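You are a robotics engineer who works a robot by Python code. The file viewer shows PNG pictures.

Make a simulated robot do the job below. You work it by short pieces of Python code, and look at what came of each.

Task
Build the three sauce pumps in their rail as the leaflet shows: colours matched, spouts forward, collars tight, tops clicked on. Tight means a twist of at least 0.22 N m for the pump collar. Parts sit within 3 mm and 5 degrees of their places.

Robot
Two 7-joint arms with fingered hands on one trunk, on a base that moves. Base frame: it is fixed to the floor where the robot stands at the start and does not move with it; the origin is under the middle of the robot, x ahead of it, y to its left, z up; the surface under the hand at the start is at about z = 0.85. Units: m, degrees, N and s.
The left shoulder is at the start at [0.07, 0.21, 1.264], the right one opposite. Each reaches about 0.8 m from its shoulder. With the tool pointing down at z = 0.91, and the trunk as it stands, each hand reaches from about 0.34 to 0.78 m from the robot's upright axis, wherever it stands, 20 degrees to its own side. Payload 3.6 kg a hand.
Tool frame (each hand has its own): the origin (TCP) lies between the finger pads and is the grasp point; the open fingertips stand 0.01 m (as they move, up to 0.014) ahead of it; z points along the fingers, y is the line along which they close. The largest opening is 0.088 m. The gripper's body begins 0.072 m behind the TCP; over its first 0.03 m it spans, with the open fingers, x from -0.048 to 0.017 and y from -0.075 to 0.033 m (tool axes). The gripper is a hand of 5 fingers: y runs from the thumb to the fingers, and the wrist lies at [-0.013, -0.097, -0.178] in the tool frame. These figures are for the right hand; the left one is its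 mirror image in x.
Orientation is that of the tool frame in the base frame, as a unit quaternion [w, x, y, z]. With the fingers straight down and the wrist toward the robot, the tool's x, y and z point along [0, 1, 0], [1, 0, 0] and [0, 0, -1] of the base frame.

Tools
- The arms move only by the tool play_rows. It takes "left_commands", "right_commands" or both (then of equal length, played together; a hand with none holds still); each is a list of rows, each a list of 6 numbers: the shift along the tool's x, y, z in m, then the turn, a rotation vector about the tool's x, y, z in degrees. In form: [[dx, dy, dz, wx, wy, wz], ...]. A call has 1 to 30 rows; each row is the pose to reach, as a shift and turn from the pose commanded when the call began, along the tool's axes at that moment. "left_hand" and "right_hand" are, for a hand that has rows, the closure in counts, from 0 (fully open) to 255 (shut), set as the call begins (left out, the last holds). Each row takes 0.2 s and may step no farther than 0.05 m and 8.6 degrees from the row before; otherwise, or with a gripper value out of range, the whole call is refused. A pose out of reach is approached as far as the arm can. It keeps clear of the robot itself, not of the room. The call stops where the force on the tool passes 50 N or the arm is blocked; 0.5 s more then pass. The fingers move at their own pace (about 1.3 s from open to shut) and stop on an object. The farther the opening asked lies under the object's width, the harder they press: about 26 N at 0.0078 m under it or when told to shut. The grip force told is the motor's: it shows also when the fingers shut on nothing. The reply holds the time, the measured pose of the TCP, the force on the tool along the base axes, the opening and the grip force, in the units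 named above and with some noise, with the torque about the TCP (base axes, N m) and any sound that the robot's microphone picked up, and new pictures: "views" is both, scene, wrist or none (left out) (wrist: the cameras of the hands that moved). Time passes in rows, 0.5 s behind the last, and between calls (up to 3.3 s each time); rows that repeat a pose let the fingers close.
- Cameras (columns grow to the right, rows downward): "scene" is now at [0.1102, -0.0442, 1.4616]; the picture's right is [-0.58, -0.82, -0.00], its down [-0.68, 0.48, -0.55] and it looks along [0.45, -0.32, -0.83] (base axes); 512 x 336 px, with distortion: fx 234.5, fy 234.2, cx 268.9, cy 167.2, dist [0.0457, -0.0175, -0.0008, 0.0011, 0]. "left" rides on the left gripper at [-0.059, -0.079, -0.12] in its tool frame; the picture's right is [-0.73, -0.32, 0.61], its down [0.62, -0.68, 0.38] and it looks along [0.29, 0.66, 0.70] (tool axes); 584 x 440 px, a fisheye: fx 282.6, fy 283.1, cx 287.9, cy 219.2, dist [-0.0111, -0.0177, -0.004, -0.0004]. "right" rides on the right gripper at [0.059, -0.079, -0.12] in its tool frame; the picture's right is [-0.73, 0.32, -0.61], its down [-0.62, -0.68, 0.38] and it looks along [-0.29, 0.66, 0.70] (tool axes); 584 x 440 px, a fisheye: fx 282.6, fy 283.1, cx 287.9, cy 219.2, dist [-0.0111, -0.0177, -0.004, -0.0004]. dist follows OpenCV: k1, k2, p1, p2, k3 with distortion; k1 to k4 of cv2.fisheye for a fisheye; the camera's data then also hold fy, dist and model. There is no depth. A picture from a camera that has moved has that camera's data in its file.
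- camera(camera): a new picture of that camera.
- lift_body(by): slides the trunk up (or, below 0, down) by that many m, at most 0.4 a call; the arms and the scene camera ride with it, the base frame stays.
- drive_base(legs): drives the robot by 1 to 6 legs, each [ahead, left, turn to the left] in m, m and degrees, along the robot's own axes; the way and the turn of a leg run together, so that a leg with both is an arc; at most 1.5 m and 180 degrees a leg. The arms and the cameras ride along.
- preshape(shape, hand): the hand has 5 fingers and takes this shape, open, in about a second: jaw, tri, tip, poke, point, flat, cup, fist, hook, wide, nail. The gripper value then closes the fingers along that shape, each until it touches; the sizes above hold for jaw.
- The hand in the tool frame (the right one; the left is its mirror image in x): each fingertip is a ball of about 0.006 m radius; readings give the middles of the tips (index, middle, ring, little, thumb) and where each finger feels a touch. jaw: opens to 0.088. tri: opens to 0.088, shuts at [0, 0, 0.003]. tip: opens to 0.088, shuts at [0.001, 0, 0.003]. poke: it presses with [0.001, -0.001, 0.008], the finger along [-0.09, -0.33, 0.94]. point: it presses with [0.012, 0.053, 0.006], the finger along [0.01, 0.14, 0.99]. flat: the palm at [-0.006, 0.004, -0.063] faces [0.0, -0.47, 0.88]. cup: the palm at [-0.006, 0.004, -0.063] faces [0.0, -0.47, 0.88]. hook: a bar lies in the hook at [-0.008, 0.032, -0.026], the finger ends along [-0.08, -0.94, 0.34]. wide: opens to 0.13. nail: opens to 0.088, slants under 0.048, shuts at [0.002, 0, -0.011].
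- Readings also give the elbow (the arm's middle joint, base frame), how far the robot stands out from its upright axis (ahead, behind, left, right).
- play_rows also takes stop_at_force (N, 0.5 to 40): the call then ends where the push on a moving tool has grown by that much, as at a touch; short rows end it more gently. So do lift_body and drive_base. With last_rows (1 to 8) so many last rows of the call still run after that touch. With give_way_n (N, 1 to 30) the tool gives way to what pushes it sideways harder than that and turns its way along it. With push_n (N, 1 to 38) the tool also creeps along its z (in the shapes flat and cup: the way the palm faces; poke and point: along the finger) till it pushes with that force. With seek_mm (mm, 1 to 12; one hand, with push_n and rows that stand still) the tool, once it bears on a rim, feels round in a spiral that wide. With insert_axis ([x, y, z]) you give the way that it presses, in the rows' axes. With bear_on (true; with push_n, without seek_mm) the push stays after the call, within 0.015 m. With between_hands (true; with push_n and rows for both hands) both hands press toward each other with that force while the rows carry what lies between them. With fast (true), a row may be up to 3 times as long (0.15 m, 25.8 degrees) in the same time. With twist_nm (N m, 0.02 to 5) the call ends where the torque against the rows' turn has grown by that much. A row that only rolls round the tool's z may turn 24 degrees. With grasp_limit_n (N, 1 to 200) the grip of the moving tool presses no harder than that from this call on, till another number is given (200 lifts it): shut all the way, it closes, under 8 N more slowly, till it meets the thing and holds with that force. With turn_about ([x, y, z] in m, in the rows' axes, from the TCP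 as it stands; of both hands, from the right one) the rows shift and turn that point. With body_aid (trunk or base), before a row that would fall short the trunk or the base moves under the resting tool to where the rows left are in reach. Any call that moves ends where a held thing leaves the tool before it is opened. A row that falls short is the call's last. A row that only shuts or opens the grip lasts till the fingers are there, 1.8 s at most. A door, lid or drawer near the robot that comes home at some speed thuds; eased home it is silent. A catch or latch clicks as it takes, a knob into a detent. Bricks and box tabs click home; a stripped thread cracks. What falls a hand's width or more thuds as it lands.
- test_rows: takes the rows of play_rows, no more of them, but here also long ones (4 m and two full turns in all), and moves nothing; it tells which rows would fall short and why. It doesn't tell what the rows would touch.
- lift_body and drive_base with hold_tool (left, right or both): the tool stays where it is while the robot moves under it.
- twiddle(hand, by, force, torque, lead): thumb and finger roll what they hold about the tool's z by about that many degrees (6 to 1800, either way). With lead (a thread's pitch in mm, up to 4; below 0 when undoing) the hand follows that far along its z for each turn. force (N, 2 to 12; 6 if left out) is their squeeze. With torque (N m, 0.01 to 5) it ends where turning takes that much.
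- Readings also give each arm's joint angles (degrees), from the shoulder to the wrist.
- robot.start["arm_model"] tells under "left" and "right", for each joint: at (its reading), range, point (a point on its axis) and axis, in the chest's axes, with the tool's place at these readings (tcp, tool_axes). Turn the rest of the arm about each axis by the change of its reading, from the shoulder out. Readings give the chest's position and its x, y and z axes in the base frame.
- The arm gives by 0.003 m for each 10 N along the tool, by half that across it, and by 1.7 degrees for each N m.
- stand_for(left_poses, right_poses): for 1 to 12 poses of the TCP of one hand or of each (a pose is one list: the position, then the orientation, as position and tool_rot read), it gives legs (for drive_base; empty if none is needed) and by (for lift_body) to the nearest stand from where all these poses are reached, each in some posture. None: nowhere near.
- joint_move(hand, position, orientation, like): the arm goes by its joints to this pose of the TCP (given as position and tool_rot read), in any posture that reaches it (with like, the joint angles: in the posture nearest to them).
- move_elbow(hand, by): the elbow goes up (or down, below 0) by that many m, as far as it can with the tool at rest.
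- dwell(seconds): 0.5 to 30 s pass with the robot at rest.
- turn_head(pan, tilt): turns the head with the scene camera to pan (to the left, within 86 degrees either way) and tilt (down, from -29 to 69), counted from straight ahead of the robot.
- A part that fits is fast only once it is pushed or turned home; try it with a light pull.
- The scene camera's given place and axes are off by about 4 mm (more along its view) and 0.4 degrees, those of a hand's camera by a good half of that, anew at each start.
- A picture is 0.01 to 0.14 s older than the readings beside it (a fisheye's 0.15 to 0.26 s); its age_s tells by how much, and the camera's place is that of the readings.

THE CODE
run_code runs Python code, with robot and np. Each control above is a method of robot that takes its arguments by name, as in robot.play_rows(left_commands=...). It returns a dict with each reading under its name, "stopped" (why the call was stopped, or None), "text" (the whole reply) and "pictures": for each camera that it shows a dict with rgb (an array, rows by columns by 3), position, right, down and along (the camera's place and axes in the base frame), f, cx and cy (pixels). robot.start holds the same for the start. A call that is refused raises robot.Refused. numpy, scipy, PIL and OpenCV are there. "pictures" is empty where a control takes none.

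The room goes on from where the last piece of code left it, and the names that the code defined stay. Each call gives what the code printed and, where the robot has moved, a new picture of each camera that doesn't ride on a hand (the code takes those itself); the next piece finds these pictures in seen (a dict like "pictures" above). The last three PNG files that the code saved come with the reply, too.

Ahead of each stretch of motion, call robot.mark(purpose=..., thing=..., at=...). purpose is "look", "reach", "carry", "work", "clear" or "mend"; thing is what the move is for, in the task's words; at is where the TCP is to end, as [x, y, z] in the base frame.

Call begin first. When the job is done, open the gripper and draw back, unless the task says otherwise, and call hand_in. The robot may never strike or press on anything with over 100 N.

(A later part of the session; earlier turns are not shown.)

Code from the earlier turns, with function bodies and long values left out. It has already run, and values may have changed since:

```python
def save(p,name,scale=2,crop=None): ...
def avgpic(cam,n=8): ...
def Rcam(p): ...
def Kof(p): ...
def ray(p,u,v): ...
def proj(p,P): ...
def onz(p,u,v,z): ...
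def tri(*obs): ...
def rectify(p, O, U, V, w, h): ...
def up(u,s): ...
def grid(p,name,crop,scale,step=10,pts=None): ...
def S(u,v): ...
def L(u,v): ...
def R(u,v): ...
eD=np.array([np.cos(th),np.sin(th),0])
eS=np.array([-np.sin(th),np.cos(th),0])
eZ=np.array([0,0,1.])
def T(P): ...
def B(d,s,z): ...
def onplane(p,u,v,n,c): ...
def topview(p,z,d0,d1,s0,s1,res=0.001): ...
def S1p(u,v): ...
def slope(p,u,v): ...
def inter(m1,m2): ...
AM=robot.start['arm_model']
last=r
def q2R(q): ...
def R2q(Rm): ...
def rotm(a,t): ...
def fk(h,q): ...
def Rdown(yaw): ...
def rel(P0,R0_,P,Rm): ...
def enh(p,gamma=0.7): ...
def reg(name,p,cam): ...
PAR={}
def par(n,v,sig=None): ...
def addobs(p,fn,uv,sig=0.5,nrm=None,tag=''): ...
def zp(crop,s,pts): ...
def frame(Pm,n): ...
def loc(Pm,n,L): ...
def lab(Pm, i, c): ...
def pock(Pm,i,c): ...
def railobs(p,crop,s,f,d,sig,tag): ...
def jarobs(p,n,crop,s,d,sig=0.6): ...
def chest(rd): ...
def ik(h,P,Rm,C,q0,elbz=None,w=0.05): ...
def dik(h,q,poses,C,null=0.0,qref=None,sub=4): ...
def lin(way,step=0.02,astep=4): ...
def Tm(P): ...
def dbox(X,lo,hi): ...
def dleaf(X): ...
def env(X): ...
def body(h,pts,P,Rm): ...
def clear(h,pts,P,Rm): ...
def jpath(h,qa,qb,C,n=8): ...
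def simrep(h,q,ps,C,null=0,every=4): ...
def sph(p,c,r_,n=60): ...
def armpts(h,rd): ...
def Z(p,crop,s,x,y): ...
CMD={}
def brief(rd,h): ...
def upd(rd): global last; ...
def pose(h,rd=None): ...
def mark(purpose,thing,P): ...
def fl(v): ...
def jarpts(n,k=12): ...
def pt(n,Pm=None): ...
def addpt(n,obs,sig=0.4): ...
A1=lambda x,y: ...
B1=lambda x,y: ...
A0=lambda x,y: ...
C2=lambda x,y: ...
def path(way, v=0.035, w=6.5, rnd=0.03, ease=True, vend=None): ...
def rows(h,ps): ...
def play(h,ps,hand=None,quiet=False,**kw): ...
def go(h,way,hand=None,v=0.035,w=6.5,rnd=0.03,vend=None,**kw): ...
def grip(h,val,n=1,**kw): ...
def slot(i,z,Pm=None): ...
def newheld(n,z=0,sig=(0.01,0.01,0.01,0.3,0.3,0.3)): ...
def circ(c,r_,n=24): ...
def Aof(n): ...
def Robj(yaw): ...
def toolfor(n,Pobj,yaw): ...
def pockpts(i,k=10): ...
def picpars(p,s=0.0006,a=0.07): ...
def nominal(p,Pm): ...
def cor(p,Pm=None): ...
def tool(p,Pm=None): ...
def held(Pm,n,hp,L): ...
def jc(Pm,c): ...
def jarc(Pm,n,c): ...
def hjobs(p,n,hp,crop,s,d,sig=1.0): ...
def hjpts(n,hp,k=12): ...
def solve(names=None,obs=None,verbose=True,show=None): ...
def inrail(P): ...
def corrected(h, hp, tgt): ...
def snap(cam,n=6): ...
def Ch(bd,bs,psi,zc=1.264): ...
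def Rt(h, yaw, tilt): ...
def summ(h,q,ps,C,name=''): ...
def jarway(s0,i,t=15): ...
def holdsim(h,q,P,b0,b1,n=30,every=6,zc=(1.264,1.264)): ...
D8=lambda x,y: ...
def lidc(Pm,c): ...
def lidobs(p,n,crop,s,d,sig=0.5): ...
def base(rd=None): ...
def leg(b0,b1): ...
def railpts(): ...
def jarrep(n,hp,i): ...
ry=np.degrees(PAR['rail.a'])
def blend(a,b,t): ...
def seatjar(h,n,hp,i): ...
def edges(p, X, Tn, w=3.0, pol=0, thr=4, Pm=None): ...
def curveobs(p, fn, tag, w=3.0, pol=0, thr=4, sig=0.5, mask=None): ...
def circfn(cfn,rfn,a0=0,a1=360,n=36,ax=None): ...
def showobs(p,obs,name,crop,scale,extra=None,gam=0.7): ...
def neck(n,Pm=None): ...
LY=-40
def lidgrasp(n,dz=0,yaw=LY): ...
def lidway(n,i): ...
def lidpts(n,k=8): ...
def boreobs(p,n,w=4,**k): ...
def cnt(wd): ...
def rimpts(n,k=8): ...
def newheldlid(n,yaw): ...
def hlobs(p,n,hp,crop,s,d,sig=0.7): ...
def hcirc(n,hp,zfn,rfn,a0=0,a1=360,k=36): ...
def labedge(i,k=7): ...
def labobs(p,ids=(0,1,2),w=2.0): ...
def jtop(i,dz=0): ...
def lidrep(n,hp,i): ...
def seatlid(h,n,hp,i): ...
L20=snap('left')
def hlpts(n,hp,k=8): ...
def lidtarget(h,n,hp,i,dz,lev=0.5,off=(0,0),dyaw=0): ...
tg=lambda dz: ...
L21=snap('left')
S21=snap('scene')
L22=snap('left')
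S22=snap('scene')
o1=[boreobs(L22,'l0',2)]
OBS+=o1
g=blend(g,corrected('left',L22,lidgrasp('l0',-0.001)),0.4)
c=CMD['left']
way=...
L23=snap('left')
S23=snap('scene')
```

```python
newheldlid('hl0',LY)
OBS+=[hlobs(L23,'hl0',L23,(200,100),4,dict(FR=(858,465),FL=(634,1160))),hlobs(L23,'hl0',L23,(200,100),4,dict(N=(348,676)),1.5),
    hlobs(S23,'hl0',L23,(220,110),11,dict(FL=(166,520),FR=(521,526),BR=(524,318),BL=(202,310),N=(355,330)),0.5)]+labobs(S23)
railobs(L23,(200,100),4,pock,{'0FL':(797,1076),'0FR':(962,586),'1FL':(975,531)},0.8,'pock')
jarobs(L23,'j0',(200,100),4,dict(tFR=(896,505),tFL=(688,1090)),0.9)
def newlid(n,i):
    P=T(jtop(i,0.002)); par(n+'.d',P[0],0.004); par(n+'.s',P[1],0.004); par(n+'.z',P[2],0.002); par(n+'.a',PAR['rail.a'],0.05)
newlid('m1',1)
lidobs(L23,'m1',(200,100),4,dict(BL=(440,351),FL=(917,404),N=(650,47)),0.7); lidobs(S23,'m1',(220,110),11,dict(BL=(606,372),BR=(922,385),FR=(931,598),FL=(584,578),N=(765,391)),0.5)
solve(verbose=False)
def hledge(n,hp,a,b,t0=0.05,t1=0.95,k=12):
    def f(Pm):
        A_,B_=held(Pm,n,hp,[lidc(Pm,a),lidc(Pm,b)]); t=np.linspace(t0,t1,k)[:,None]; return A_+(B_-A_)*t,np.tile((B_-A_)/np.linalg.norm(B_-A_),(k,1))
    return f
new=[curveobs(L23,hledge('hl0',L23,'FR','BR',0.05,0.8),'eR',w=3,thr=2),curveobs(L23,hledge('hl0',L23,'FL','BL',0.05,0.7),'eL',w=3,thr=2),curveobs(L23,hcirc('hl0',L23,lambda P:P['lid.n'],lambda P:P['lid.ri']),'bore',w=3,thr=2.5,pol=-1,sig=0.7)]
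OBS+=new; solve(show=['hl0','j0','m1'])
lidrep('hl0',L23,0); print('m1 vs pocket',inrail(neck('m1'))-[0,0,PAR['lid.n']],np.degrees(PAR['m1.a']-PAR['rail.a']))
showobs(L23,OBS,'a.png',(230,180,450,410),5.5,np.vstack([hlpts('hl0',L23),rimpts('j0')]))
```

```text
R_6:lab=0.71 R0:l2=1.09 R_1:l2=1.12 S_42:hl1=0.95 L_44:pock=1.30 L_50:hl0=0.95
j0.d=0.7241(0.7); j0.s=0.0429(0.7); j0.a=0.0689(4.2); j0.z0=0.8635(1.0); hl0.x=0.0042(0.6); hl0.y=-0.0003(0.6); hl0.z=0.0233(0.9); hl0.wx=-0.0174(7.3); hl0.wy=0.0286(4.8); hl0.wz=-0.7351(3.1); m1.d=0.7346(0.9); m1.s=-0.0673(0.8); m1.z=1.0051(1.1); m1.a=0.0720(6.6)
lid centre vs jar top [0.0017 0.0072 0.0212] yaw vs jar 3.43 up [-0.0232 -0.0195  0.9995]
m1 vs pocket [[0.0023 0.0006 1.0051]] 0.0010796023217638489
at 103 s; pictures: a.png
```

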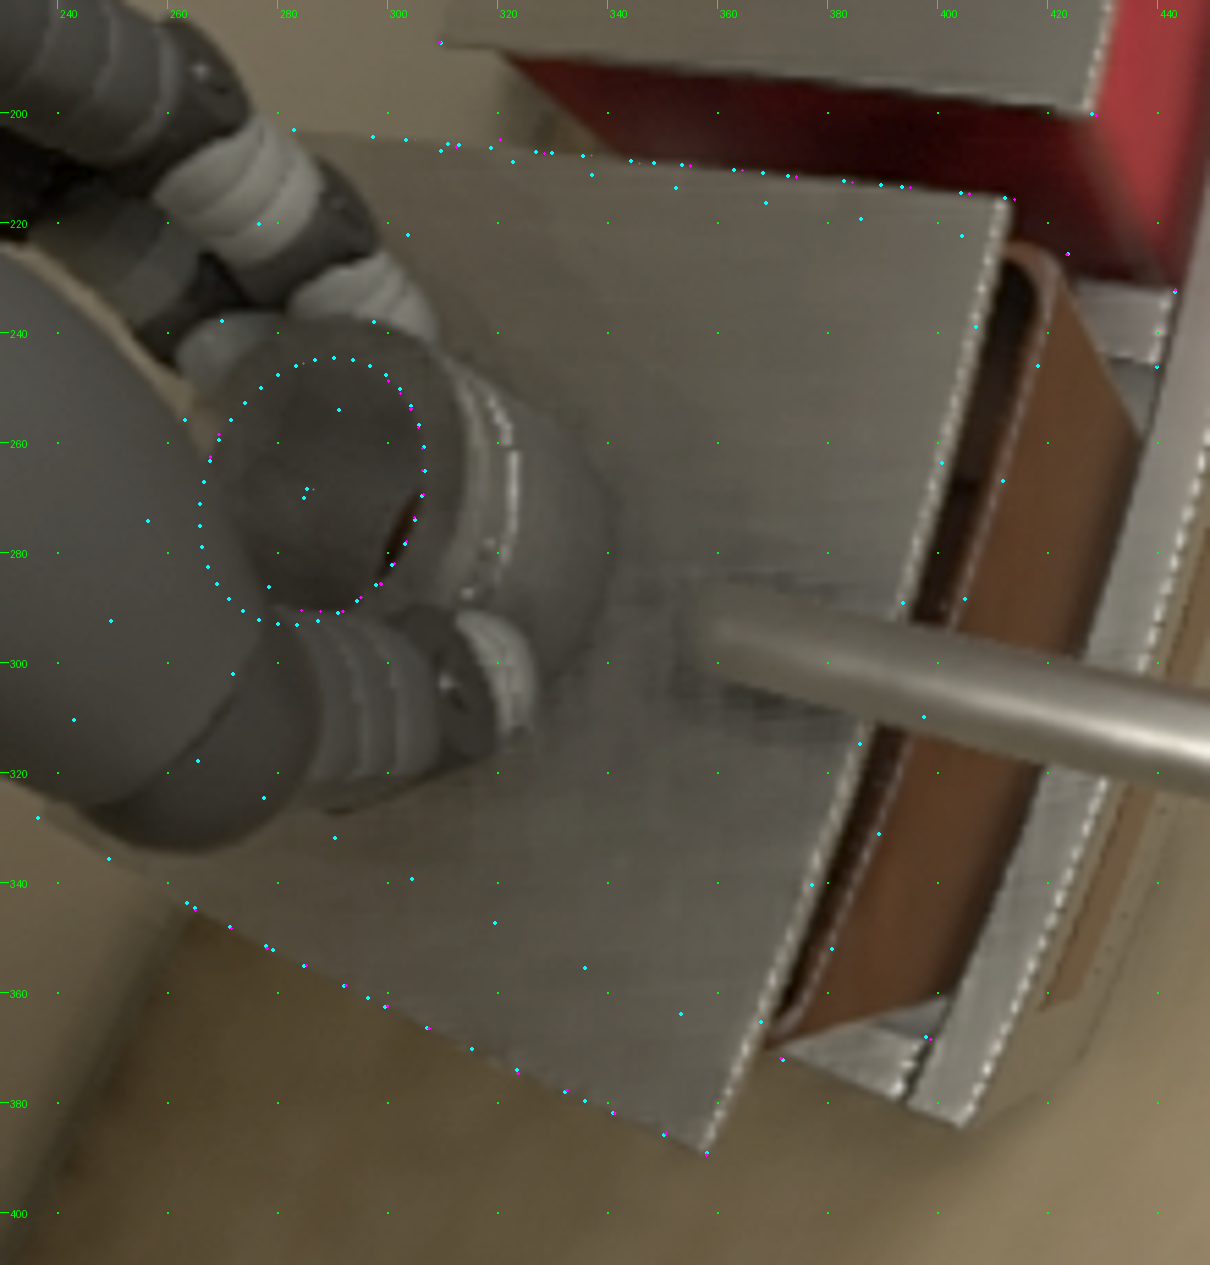

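```python
tg=lambda dz: lidtarget('left','hl0',L23,0,dz,1.0,(0,-0.0003),0)
play('left',[blend(CMD['left'],tg(0.017),0.6),tg(0.016)]+[tg(z) for z in np.arange(0.012,-0.0041,-0.004)],stop_at_force=4)
L24=snap('left'); S24=snap('scene'); lidrep('hl0',L24,0)
grid(enh(cor(L24)),'a.png',(200,100,500,440),4,20,hlpts('hl0',L24)); grid(enh(cor(S24)),'b.png',(220,110,340,205),11,10,hlpts('hl0',L24,3))
```

```text
t=105.1 stop=stopped in row 7 (left hand): the force on the tool changed by as much as was asked; the commanded pose now lies on the row's line, as far along as the tool got left pos=[0.7223 0.037  1.0283] y=[ 0.788 -0.616 -0.008] z=[-0.022 -0.014 -1.   ] F=[-0.4  0.5 -0.1] M=[-0.05 -0.02  0.  ] w=0.0229 ff=21.7
   q [91.4, 56.2, -103.6, 71.6, 99.2, -41.9, -4.8] elbow [0.404 0.25  1.264] chest [-0.0274 -0.0757  1.2663] {'shelf': (0.071, 'fore'), 'leaf': (0.1, 'fore'), 'wall': (0.082, 'fing')}
    {'left_touch': [[-0.0041, 0.0137, 0.0035], [0.0075, 0.0148, 0.0024], None, None, [0.0017, -0.0185, 0.0023]], "left joints allow a turn about the tool's z of": [50.0, -110.0], 'stopped in row 7 (left hand)': "the force on the tool changed by as much as was asked; the commanded pose now lies on the row's line, as far along as the tool got"}
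   meas-cmd [0. 0. 0.] [0. 0. 0.]
lid centre vs jar top [ 0.0002 -0.0029  0.0033] yaw vs jar 0.16 up [-0.002  -0.0058  1.    ]
at 105 s; pictures: scene, a.png, b.png
```

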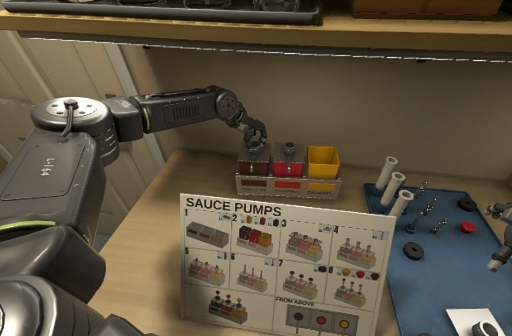

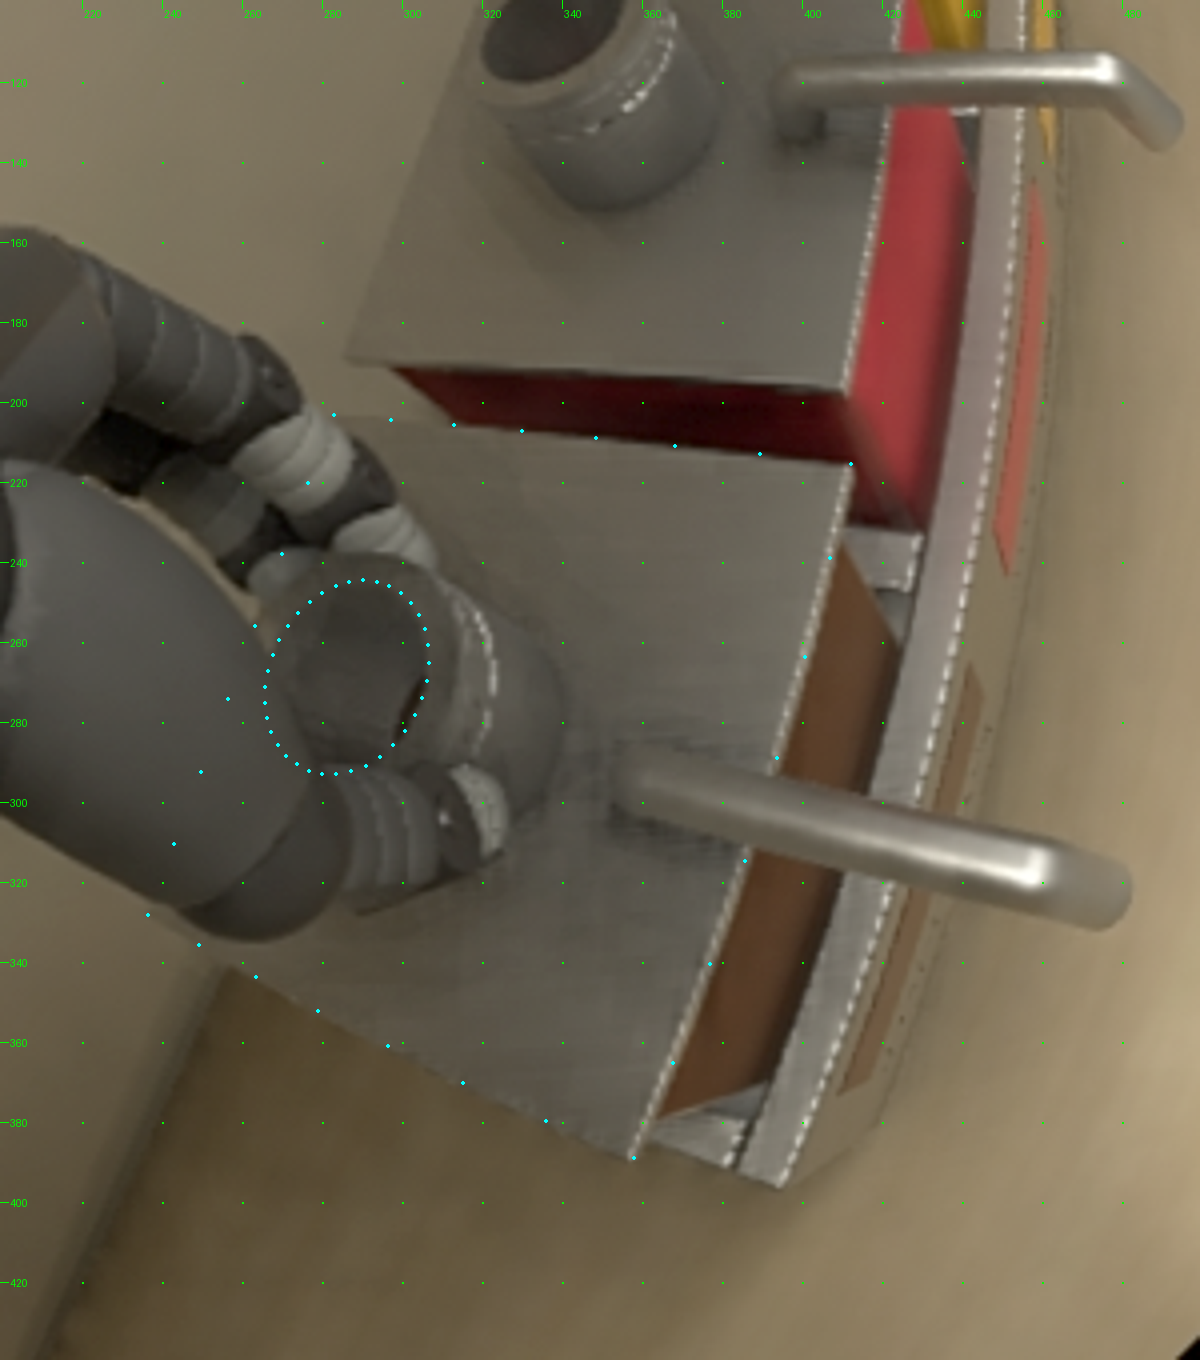

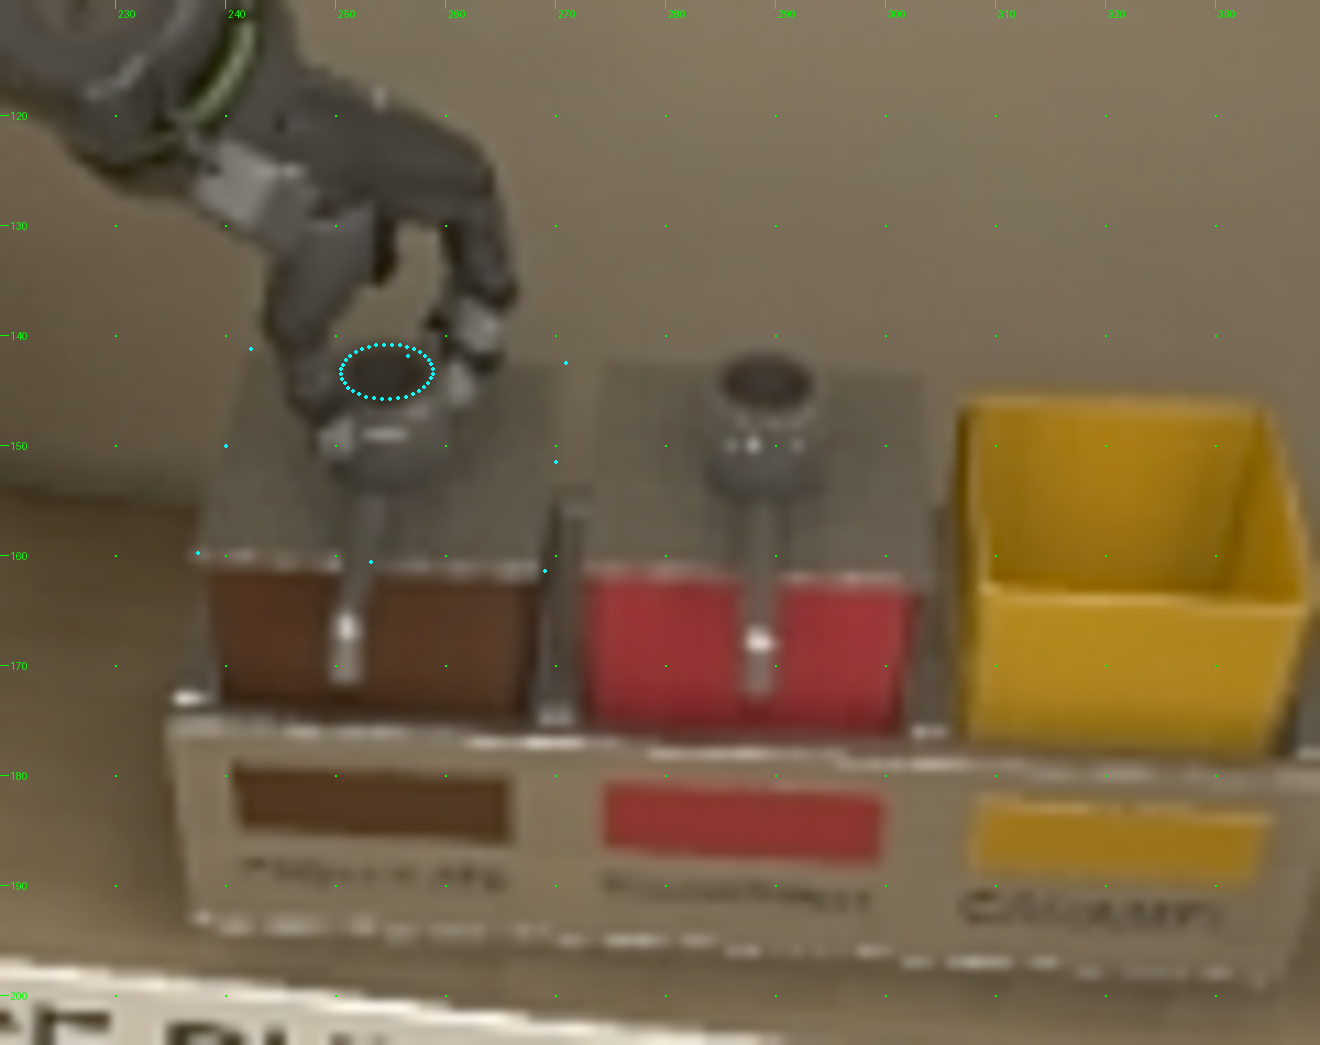

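```python
ZN=1.035
def RT(y,t=0): return Rt('right',y,t)
def tasks():
    Tk=[]
    for k,i in zip(range(3),(0,1,2)):
        p=pt('cyl%d'%k)-0.012*eZ; y0=-35; y1=[-5,-12,-20][i]
        Tk.append(('cyl%d'%k,[(p+0.04*eZ,RT(y0,45)),(p,RT(y0,45)),(p+0.06*eZ,RT(y0,45)),(p*[1,1,0]+1.18*eZ+0.06*eS,RT(y0,45)),(slot(i,1.185),RT(y1,45)),(slot(i,1.045),RT(y1,45)),(slot(i,1.09),RT(y1,45))]))
    for nm_,s_,zg,zh,t in [('spr',-0.512,0.915,1.11,20),('pl',-0.448,0.93,1.13,25)]:
        for k,i in zip(range(3),(0,1,2)):
            p=B(0.599+0.07*k,s_,zg); y0=-35; y1=[10,0,-10][i]
            Tk.append((nm_+str(k),[(p*[1,1,0]+1.03*eZ,RT(y0,t)),(p,RT(y0,t)),(p*[1,1,0]+1.08*eZ,RT(y0,t)),(slot(i,zh+0.0),RT(y1,t)),(slot(i,zh-0.06),RT(y1,t)),(slot(i,zh),RT(y1,t))]))
    for n,i,y0 in [('colA',0,-10),('colC',1,0),('tyel',2,-20),('tbrown',0,-20),('tred',1,-30)]:
        p=pt(n)-0.005*eZ; y1=[29,20,10][i]
        Tk.append((n,[(B(0.53,-0.42,1.08),RT(y0)),(p+0.08*eZ,RT(y0)),(p,RT(y0)),(p+0.08*eZ,RT(y0)),(B(0.53,-0.42,1.08),RT(0)),(slot(i,1.11),RT(y1)),(slot(i,1.04),RT(y1)),(slot(i,1.11),RT(y1))]))
    return Tk
for Bs,zc in [((0,-0.11,25),1.264),((0,-0.12,15),1.264)]:
    C=Ch(*Bs,zc); print(Bs,zc); cur=(slot(2,1.07),RT(44))
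    q,e,pts=ik('right',*cur,C,np.array([88,50,-95,80,80,-50,20.]),zc)
    for n,way in tasks():
        q=summ('right',q,lin([cur]+way,0.03,6),C,n); cur=way[-1]
```

```text
(0, -0.11, 25) 1.264
cyl0 err 0.0 minmargin [72. 35. 21. 15. 69. 24. 39.] elb 74 {'shelf': (0.0, 'wrist'), 'leaf': (0.038, 'fore'), 'wall': (0.074, 'fing')} end [ 82.  41. -87.  77.  52. -37. 100.] [ 0.45 -0.33  1.23]
cyl1 err 0.0 minmargin [ 89.  47.  49.  30. 107.  26.  28.] elb 83 {'shelf': (0.001, 'wrist'), 'leaf': (0.032, 'fore'), 'wall': (0.079, 'fing')} end [ 70.  55. -71.  88.  48. -43.  97.] [ 0.42 -0.41  1.21]
cyl2 err 0.0 minmargin [ 96.  59.  72.  48. 105.  28.  54.] elb 83 {'shelf': (0.005, 'wrist'), 'leaf': (0.061, 'fore'), 'wall': (0.076, 'fing')} end [ 64.  69. -66.  93.  49. -41.  98.] [ 0.39 -0.47  1.21]
spr0 err 0.0 minmargin [94. 32. 48. 32. 94. 10. 57.] elb 63 {'shelf': (0.039, 'wrist'), 'leaf': (0.008, 'upper'), 'wall': (0.077, 'fing')} end [ 76.  28. -59.  64.  53. -66.  53.] [ 0.46 -0.26  1.21]
spr1 err 0.0 minmargin [97. 45. 75. 44. 89. 10. 82.] elb 71 {'shelf': (0.043, 'wrist'), 'leaf': (0.014, 'fore'), 'wall': (0.073, 'fing')} end [ 68.  43. -52.  78.  50. -71.  59.] [ 0.44 -0.35  1.19]
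spr2 err 0.0 minmargin [101.  62.  95.  52.  93.  10. 107.] elb 54 {'shelf': (0.044, 'wrist'), 'leaf': (0.046, 'fore'), 'wall': (0.069, 'fing')} end [ 63.  56. -48.  85.  51. -71.  63.] [ 0.42 -0.41  1.2 ]
pl0 err 0.0 minmargin [ 97.  30.  64.  28. 106.   5.  39.] elb 65 {'shelf': (0.031, 'wrist'), 'leaf': (-0.013, 'upper'), 'wall': (0.077, 'fing')} end [ 70.  26. -45.  65.  48. -70.  49.] [ 0.45 -0.26  1.19]
pl1 err 0.0 minmargin [ 79.  39. 100.  42.  97.   4.  64.] elb 72 {'shelf': (0.031, 'wrist'), 'leaf': (-0.015, 'fore'), 'wall': (0.073, 'fing')} end [ 61.  38. -34.  80.  45. -76.  54.] [ 0.44 -0.33  1.16]
pl2 err 0.0 minmargin [ 80.  64. 114.  55. 105.   4. 105.] elb 68 {'shelf': (0.031, 'wrist'), 'leaf': (0.013, 'upper'), 'wall': (0.069, 'fing')} end [ 53.  50. -28.  86.  47. -77.  57.] [ 0.41 -0.4   1.16]
colA err 0.089 minmargin [ 6.  0. 67. 16. 74.  2. 63.] elb 82 {'shelf': (-0.025, 'fore'), 'leaf': (0.034, 'cam'), 'wall': (0.078, 'fing')} end [-60. 147.  46.  82.  90. -35.  49.] [ 0.43 -0.31  1.38]
colC err 0.199 minmargin [  0.   0.  77.  11.  68.   9. 105.] elb 72 {'shelf': (-0.025, 'fore'), 'leaf': (0.058, 'wrist'), 'wall': (0.07, 'fing')} end [-63. 146.  44.  72.  96. -40.  44.] [ 0.44 -0.31  1.37]
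tyel err 0.0 minmargin [ 7.  0. 11. 11. 52.  9. 80.] elb 78 {'shelf': (-0.04, 'fore'), 'leaf': (0.073, 'cam'), 'wall': (0.063, 'fing')} end [-49. 144.  19.  79. 107. -30.  46.] [ 0.42 -0.34  1.41]
tbrown err 0.09 minmargin [ 7.  0. 16. 14. 62. 42. 58.] elb 82 {'shelf': (-0.036, 'fore'), 'leaf': (0.073, 'cam'), 'wall': (0.078, 'fing')} end [-59. 147.  45.  82.  90. -35.  49.] [ 0.43 -0.3   1.38]
tred err 0.043 minmargin [ 2.  0. 84. 15. 67.  0. 77.] elb 70 {'shelf': (-0.026, 'fore'), 'leaf': (0.068, 'thumb'), 'wall': (0.07, 'fing')} end [-62. 147.  43.  72.  97. -40.  44.] [ 0.44 -0.3   1.37]
(0, -0.12, 15) 1.264
cyl0 err 0.0 minmargin [79. 43. 44. 19. 65. 23. 28.] elb 58 {'shelf': (0.0, 'wrist'), 'leaf': (0.031, 'fore'), 'wall': (0.074, 'fing')} end [ 83.  21. -88.  61.  59. -35.  91.] [ 0.43 -0.31  1.23]
cyl1 err 0.0 minmargin [ 82.  49.  59.  36. 103.  27.  43.] elb 68 {'shelf': (0.001, 'wrist'), 'leaf': (0.032, 'fore'), 'wall': (0.079, 'fing')} end [ 79.  37. -83.  76.  52. -39.  96.] [ 0.41 -0.4   1.22]
cyl2 err 0.0 minmargin [ 84.  64.  64.  55. 104.  31.  64.] elb 78 {'shelf': (0.005, 'wrist'), 'leaf': (0.06, 'fore'), 'wall': (0.076, 'fing')} end [ 77.  51. -81.  83.  51. -39.  98.] [ 0.38 -0.46  1.22]
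spr0 err 0.0 minmargin [83. 31. 50. 37. 94. 18. 69.] elb 40 {'shelf': (0.039, 'wrist'), 'leaf': (0.052, 'upper'), 'wall': (0.077, 'fing')} end [ 87.   9. -79.  42.  70. -54.  47.] [ 0.42 -0.24  1.25]
spr1 err 0.0 minmargin [84. 39. 57. 50. 97. 20. 87.] elb 52 {'shelf': (0.043, 'wrist'), 'leaf': (0.056, 'fore'), 'wall': (0.073, 'fing')} end [ 86.  28. -81.  64.  64. -58.  62.] [ 0.43 -0.35  1.25]
spr2 err 0.0 minmargin [ 85.  55.  64.  46.  92.  21. 102.] elb 48 {'shelf': (0.044, 'wrist'), 'leaf': (0.078, 'fore'), 'wall': (0.069, 'fing')} end [ 85.  42. -81.  73.  62. -60.  68.] [ 0.41 -0.42  1.25]
pl0 err 0.0 minmargin [83. 34. 54. 32. 92. 19. 57.] elb 43 {'shelf': (0.031, 'wrist'), 'leaf': (0.054, 'upper'), 'wall': (0.077, 'fing')} end [ 87.  11. -77.  44.  72. -54.  48.] [ 0.43 -0.25  1.26]
pl1 err 0.0 minmargin [84. 41. 60. 48. 95. 22. 72.] elb 54 {'shelf': (0.031, 'wrist'), 'leaf': (0.062, 'fore'), 'wall': (0.073, 'fing')} end [ 86.  30. -79.  65.  66. -57.  62.] [ 0.43 -0.36  1.25]
pl2 err 0.0 minmargin [85. 57. 64. 60. 99. 23. 93.] elb 62 {'shelf': (0.031, 'wrist'), 'leaf': (0.087, 'fore'), 'wall': (0.069, 'fing')} end [ 85.  44. -78.  75.  64. -58.  68.] [ 0.4  -0.43  1.25]
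colA err 0.0 minmargin [80. 19. 43. 17. 92. 11. 80.] elb 19 {'shelf': (0.02, 'wrist'), 'leaf': (0.034, 'cam'), 'wall': (0.078, 'fing')} end [ 90.  -3. -79.  23.  72. -58.  13.] [ 0.41 -0.18  1.27]
colC err 0.085 minmargin [ 2.  0. 46.  2. 77. 12. 31.] elb 45 {'shelf': (-0.01, 'fore'), 'leaf': (0.072, 'cam'), 'wall': (0.07, 'fing')} end [-64. 147.  54.  82.  85. -39.  50.] [ 0.4  -0.38  1.37]
tyel err 0.043 minmargin [ 0.  0. 83. 10. 74.  2. 92.] elb 75 {'shelf': (-0.01, 'fore'), 'leaf': (0.073, 'cam'), 'wall': (0.063, 'fing')} end [-64. 145.  49.  75.  90. -42.  48.] [ 0.4  -0.39  1.36]
tbrown err 0.153 minmargin [ 0.  2. 87. 16. 75.  1. 93.] elb 75 {'shelf': (-0.008, 'fore'), 'leaf': (0.073, 'cam'), 'wall': (0.078, 'fing')} end [-66. 145.  60.  90.  78. -36.  53.] [ 0.4  -0.39  1.36]
tred err 0.109 minmargin [ 0.  0. 88. 19. 78.  2. 82.] elb 68 {'shelf': (-0.007, 'fore'), 'leaf': (0.068, 'thumb'), 'wall': (0.07, 'fing')} end [-66. 146.  56.  82.  84. -40.  50.] [ 0.4  -0.39  1.36]
at 105 s; pictures: none, as the robot has not moved
```

```python
def summ2(h,q,ps,C):
    o=dik(h,q,ps,C,sub=3); lo,hi=np.array(AM[h]['range']).T
    cl=[clear(h,x[2],*p) for x,p in list(zip(o,ps))[::2]]; Q=np.array([x[0] for x in o]); mg=np.minimum(Q-lo,hi-Q).min(0); j=int(mg.argmin())
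    return Q[-1],f"e{max(x[1] for x in o):.3f} j{j+1}:{mg[j]:.0f} elb{Q[:,3].min():.0f} q2max{Q[:,1].max():.0f} sh{min(c['shelf'][0] for c in cl):.3f} lf{min(c['leaf'][0] for c in cl):.3f} endq1={Q[-1,0]:.0f}"
for Bs,zc in [((0,-0.08,22),1.36),((0,-0.08,22),1.40),((0,-0.11,25),1.38)]:
    C=Ch(*Bs,zc); print(Bs,zc)
    for n,way in tasks():
        if n in('cyl1','spr1','pl1','pl2'): continue
        cur=(slot(1,1.11),RT(20)); q,e,pts=ik('right',*cur,C,np.array([70,40,-75,60,70,-50,30.]),1.28)
        print(' ',n,summ2('right',q,lin([cur]+way,0.03,6),C)[1])
```

```text
(0, -0.08, 22) 1.36
  cyl0 e0.019 j7:3 elb64 q2max105 sh-0.016 lf0.055 endq1=77
  cyl2 e0.000 j6:22 elb64 q2max79 sh0.005 lf0.064 endq1=40
  spr0 e0.000 j6:20 elb55 q2max104 sh0.032 lf0.081 endq1=69
  spr2 e0.011 j4:11 elb13 q2max76 sh0.031 lf0.091 endq1=63
  pl0 e0.000 j6:20 elb58 q2max104 sh0.031 lf0.074 endq1=67
  colA e0.000 j6:15 elb47 q2max109 sh0.024 lf0.034 endq1=72
  colC e0.000 j3:0 elb64 q2max115 sh0.024 lf0.053 endq1=61
  tyel e0.009 j2:0 elb69 q2max147 sh-0.043 lf0.073 endq1=107
  tbrown e0.137 j2:1 elb77 q2max146 sh-0.053 lf0.074 endq1=-61
  tred e0.000 j6:12 elb36 q2max109 sh0.024 lf0.078 endq1=69
(0, -0.08, 22) 1.4
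  cyl0 e0.138 j1:0 elb74 q2max145 sh-0.059 lf0.055 endq1=-66
  cyl2 e0.000 j6:23 elb55 q2max70 sh0.005 lf0.055 endq1=30
  spr0 e0.000 j6:20 elb49 q2max103 sh0.033 lf0.072 endq1=57
  spr2 e0.029 j4:13 elb15 q2max71 sh0.030 lf0.092 endq1=53
  pl0 e0.000 j6:20 elb53 q2max103 sh0.031 lf0.071 endq1=56
  colA e0.000 j6:14 elb40 q2max106 sh0.024 lf0.034 endq1=63
  colC e0.000 j4:17 elb58 q2max106 sh0.024 lf0.076 endq1=59
  tyel e0.037 j7:0 elb64 q2max112 sh0.024 lf0.068 endq1=46
  tbrown e0.064 j6:3 elb40 q2max107 sh0.024 lf0.049 endq1=57
  tred e0.023 j6:12 elb19 q2max105 sh0.022 lf0.078 endq1=63
(0, -0.11, 25) 1.38
  cyl0 e0.130 j1:0 elb77 q2max142 sh-0.058 lf0.055 endq1=-66
  cyl2 e0.000 j6:21 elb66 q2max79 sh0.005 lf0.065 endq1=32
  spr0 e0.000 j7:15 elb52 q2max106 sh0.032 lf0.076 endq1=63
  spr2 e0.006 j4:11 elb13 q2max79 sh0.031 lf0.096 endq1=56
  pl0 e0.000 j7:16 elb55 q2max105 sh0.031 lf0.072 endq1=61
  colA e0.000 j6:13 elb43 q2max109 sh0.024 lf0.034 endq1=67
  colC e0.000 j4:10 elb62 q2max110 sh0.024 lf0.076 endq1=64
  tyel e0.044 j1:0 elb76 q2max145 sh-0.060 lf0.073 endq1=-65
  tbrown e0.138 j1:1 elb77 q2max144 sh-0.062 lf0.074 endq1=-65
  tred e0.000 j6:10 elb41 q2max110 sh0.024 lf0.067 endq1=60
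at 105 s; pictures: none, as the robot has not moved
```

```python
def play2(psl,psr,hl=None,hr=None,**kw):
    n=max(len(psl),len(psr)); psl=psl+[psl[-1]]*(n-len(psl)); psr=psr+[psr[-1]]*(n-len(psr)); assert n<=30
    a=dict(left_commands=rows('left',psl),right_commands=rows('right',psr))
    if hl is not None: a['left_hand']=hl
    if hr is not None: a['right_hand']=hr
    rd=upd(robot.play_rows(**a,**kw))
    for h,ps in(('left',psl),('right',psr)):
        CMD[h]=pose(h) if rd['stopped'] else ps[-1]; brief(rd,h)
    return rd
RY=40
Cc=(0,-0.10,17)
parkL=(B(0.55,0.235,1.075),Rdown(-50))
c=CMD['left']; psl=path([c,(c[0]+0.045*eZ,c[1]),(B(0.68,0.11,1.078),Rdown(-42)),parkL],v=0.04,rnd=0.02)
CMD['right']=pose('right')
psr=path([CMD['right'],(B(0.38,-0.51,1.0),Rdown(30)),lidgrasp('l2',0.075,RY),lidgrasp('l2',0.04,RY)],v=0.04,w=7.5,rnd=0.03)
C=chest(last); ql=summ('left',last['left_joint angles'],psl,C,'L'); qr=summ('right',last['right_joint angles'],psr,C,'R')
holdsim('left',ql,parkL,(0,-0.08,-20),Cc,every=10)
def ride(P,b0,b1):
    C0,C1=Ch(*b0),Ch(*b1); M=C1[1]@C0[1].T; return (C1[0]+M@(P[0]-C0[0]),M@P[1])
endC=(slot(2,1.075)-0.045*eD-0.03*eS,Rdown(ry+RY)); startB=ride(endC,Cc,(0,-0.08,-20)); print(T(startB[0]),T(startB[1][:,1]))
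g=lidgrasp('l2',0,RY); qr2=summ('right',qr,path([psr[-1],g,(g[0]+0.06*eZ,g[1]),startB]),C,'R2')
for t in np.linspace(0,1,5):
    C_=Ch(*(np.array((0,-0.08,-20))*(1-t)+t*np.array(Cc))); p,R_,pts,_=fk('right',qr2); p=C_[0]+C_[1]@p; pts=(C_[1]@pts.T).T+C_[0]; print(T(p).round(3),T(pts[3]).round(3),clear('right',pts,p,C_[1]@R_))
```

```text
L err 0.0 minmargin [ 69.  45.  43.  41.  56.  23. 137.] elb 72 {'shelf': (0.046, 'fore'), 'leaf': (0.096, 'cam'), 'wall': (0.082, 'fing')} end [ 101.  102. -101.  103.  108.  -58.  -35.] [0.22 0.39 1.25]
R err 0.0 minmargin [ 87.  76.  57.  29.  49.  17. 107.] elb 93 {'shelf': (0.169, 'wrist'), 'leaf': (0.12, 'cam'), 'wall': (0.381, 'fing')} end [ 67.  69. -90.  93. 115. -46. -64.] [ 0.02 -0.6   1.21]
left [  99.   80. -102.   95.  112.  -55.  -35.] 0.0 [0.216 0.397 1.27 ] {'shelf': (0.052, 'wrist'), 'leaf': (0.122, 'cam'), 'wall': (0.258, 'fing')}
left [  96.   59. -101.   83.  116.  -54.  -39.] 0.0 [0.214 0.385 1.278] {'shelf': (0.052, 'wrist'), 'leaf': (0.122, 'cam'), 'wall': (0.258, 'fing')}
left [ 93.  37. -98.  68. 120. -57. -46.] 0.0 [0.208 0.355 1.275] {'shelf': (0.052, 'wrist'), 'leaf': (0.122, 'cam'), 'wall': (0.258, 'fing')}
[ 0.4905 -0.5844  1.075 ] [0.9922 0.1244 0.    ]
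R2 err 0.0 minmargin [ 81.  77.  56.  49.  48.  30. 105.] elb 77 {'shelf': (0.111, 'wrist'), 'leaf': (0.177, 'fing'), 'wall': (0.313, 'fing')} end [ 89.  55. -91.  77.  94. -51.  -7.] [ 0.1  -0.59  1.26]
[ 0.49  -0.584  1.075] [ 0.103 -0.589  1.261] {'shelf': (0.112, 'wrist'), 'leaf': (0.232, 'cam'), 'wall': (0.313, 'fing')}
[ 0.565 -0.504  1.075] [ 0.184 -0.571  1.261] {'shelf': (0.061, 'wrist'), 'leaf': (0.171, 'cam'), 'wall': (0.237, 'fing')}
[ 0.625 -0.413  1.075] [ 0.26  -0.54   1.261] {'shelf': (0.049, 'wrist'), 'leaf': (0.128, 'cam'), 'wall': (0.178, 'fing')}
[ 0.669 -0.313  1.075] [ 0.329 -0.498  1.261] {'shelf': (0.052, 'wrist'), 'leaf': (0.122, 'cam'), 'wall': (0.135, 'fing')}
[ 0.695 -0.208  1.075] [ 0.389 -0.445  1.261] {'shelf': (0.056, 'fore'), 'leaf': (0.122, 'fore'), 'wall': (0.111, 'fing')}
at 105 s; pictures: none, as the robot has not moved
```

```python
mark('clear','lid',parkL[0])
grip('left',cnt(0.06),quiet=True); print(last['left_width'])
mark('reach','lid',g[0])
upd(robot.preshape(shape='tri',hand='right'))
play2(psl,psr,hr=cnt(0.06))
R25=snap('right'); L25=snap('left'); S25=snap('scene')
o1=[boreobs(R25,'l2',6)]; solve(obs=OBS+o1,verbose=False); o1=[boreobs(R25,'l2',2)]
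showobs(R25,o1,'a.png',(90,150,390,420),4.2,lidpts('l2'),0.9); save(enh(L25),'b.png',2.2); grid(enh(cor(S25)),'c.png',(230,120,350,205),11,10)
print(T(corrected('right',R25,lidgrasp('l2',-0.001,RY))[0]),T(g[0]),last['right_fingertips'])
```

```text
0.0608
t=111.5 stop=None left pos=[0.5524 0.2351 1.0731] y=[ 0.642 -0.767  0.005] z=[-0.002 -0.008 -1.   ] F=[ 1.   0.4 -0.1] M=[ 0.01 -0.01 -0.02] w=0.0606 ff=0.1
   q [95.2, 101.6, -96.7, 101.6, 109.9, -57.1, -36.1] elbow [0.215 0.393 1.262] chest [-0.0284 -0.0736  1.2658] {'shelf': (0.054, 'wrist'), 'leaf': (0.122, 'cam'), 'wall': (0.255, 'fing')}
    {"left joints allow a turn about the tool's z of": [40.0, -80.0], "right joints allow a turn about the tool's z of": [30.0, -90.0]}
t=111.5 stop=None right pos=[ 0.3445 -0.5186  0.9238] y=[0.645 0.764 0.003] z=[ 0.001  0.004 -1.   ] F=[ 0.5  0.2 -0.3] M=[-0.   -0.02 -0.02] w=0.0616 ff=0.1
   q [65.4, 68.6, -88.3, 93.3, 114.6, -46.3, -63.1] elbow [ 0.018 -0.605  1.208] chest [-0.0284 -0.0736  1.2658] {'shelf': (0.291, 'wrist'), 'leaf': (0.177, 'fing'), 'wall': (0.463, 'fing')}
    {"left joints allow a turn about the tool's z of": [40.0, -80.0], "right joints allow a turn about the tool's z of": [30.0, -90.0]}
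[ 0.3435 -0.5192  0.8873] [ 0.3442 -0.5187  0.8845] [[0.0067, 0.0359, 0.0035], [-0.0074, 0.0355, 0.0024], [-0.021, -0.0065, -0.0462], [-0.0297, -0.0074, -0.0519], [-0.0006, -0.037, 0.003]]
at 111 s; pictures: scene, a.png, b.png, c.png
```

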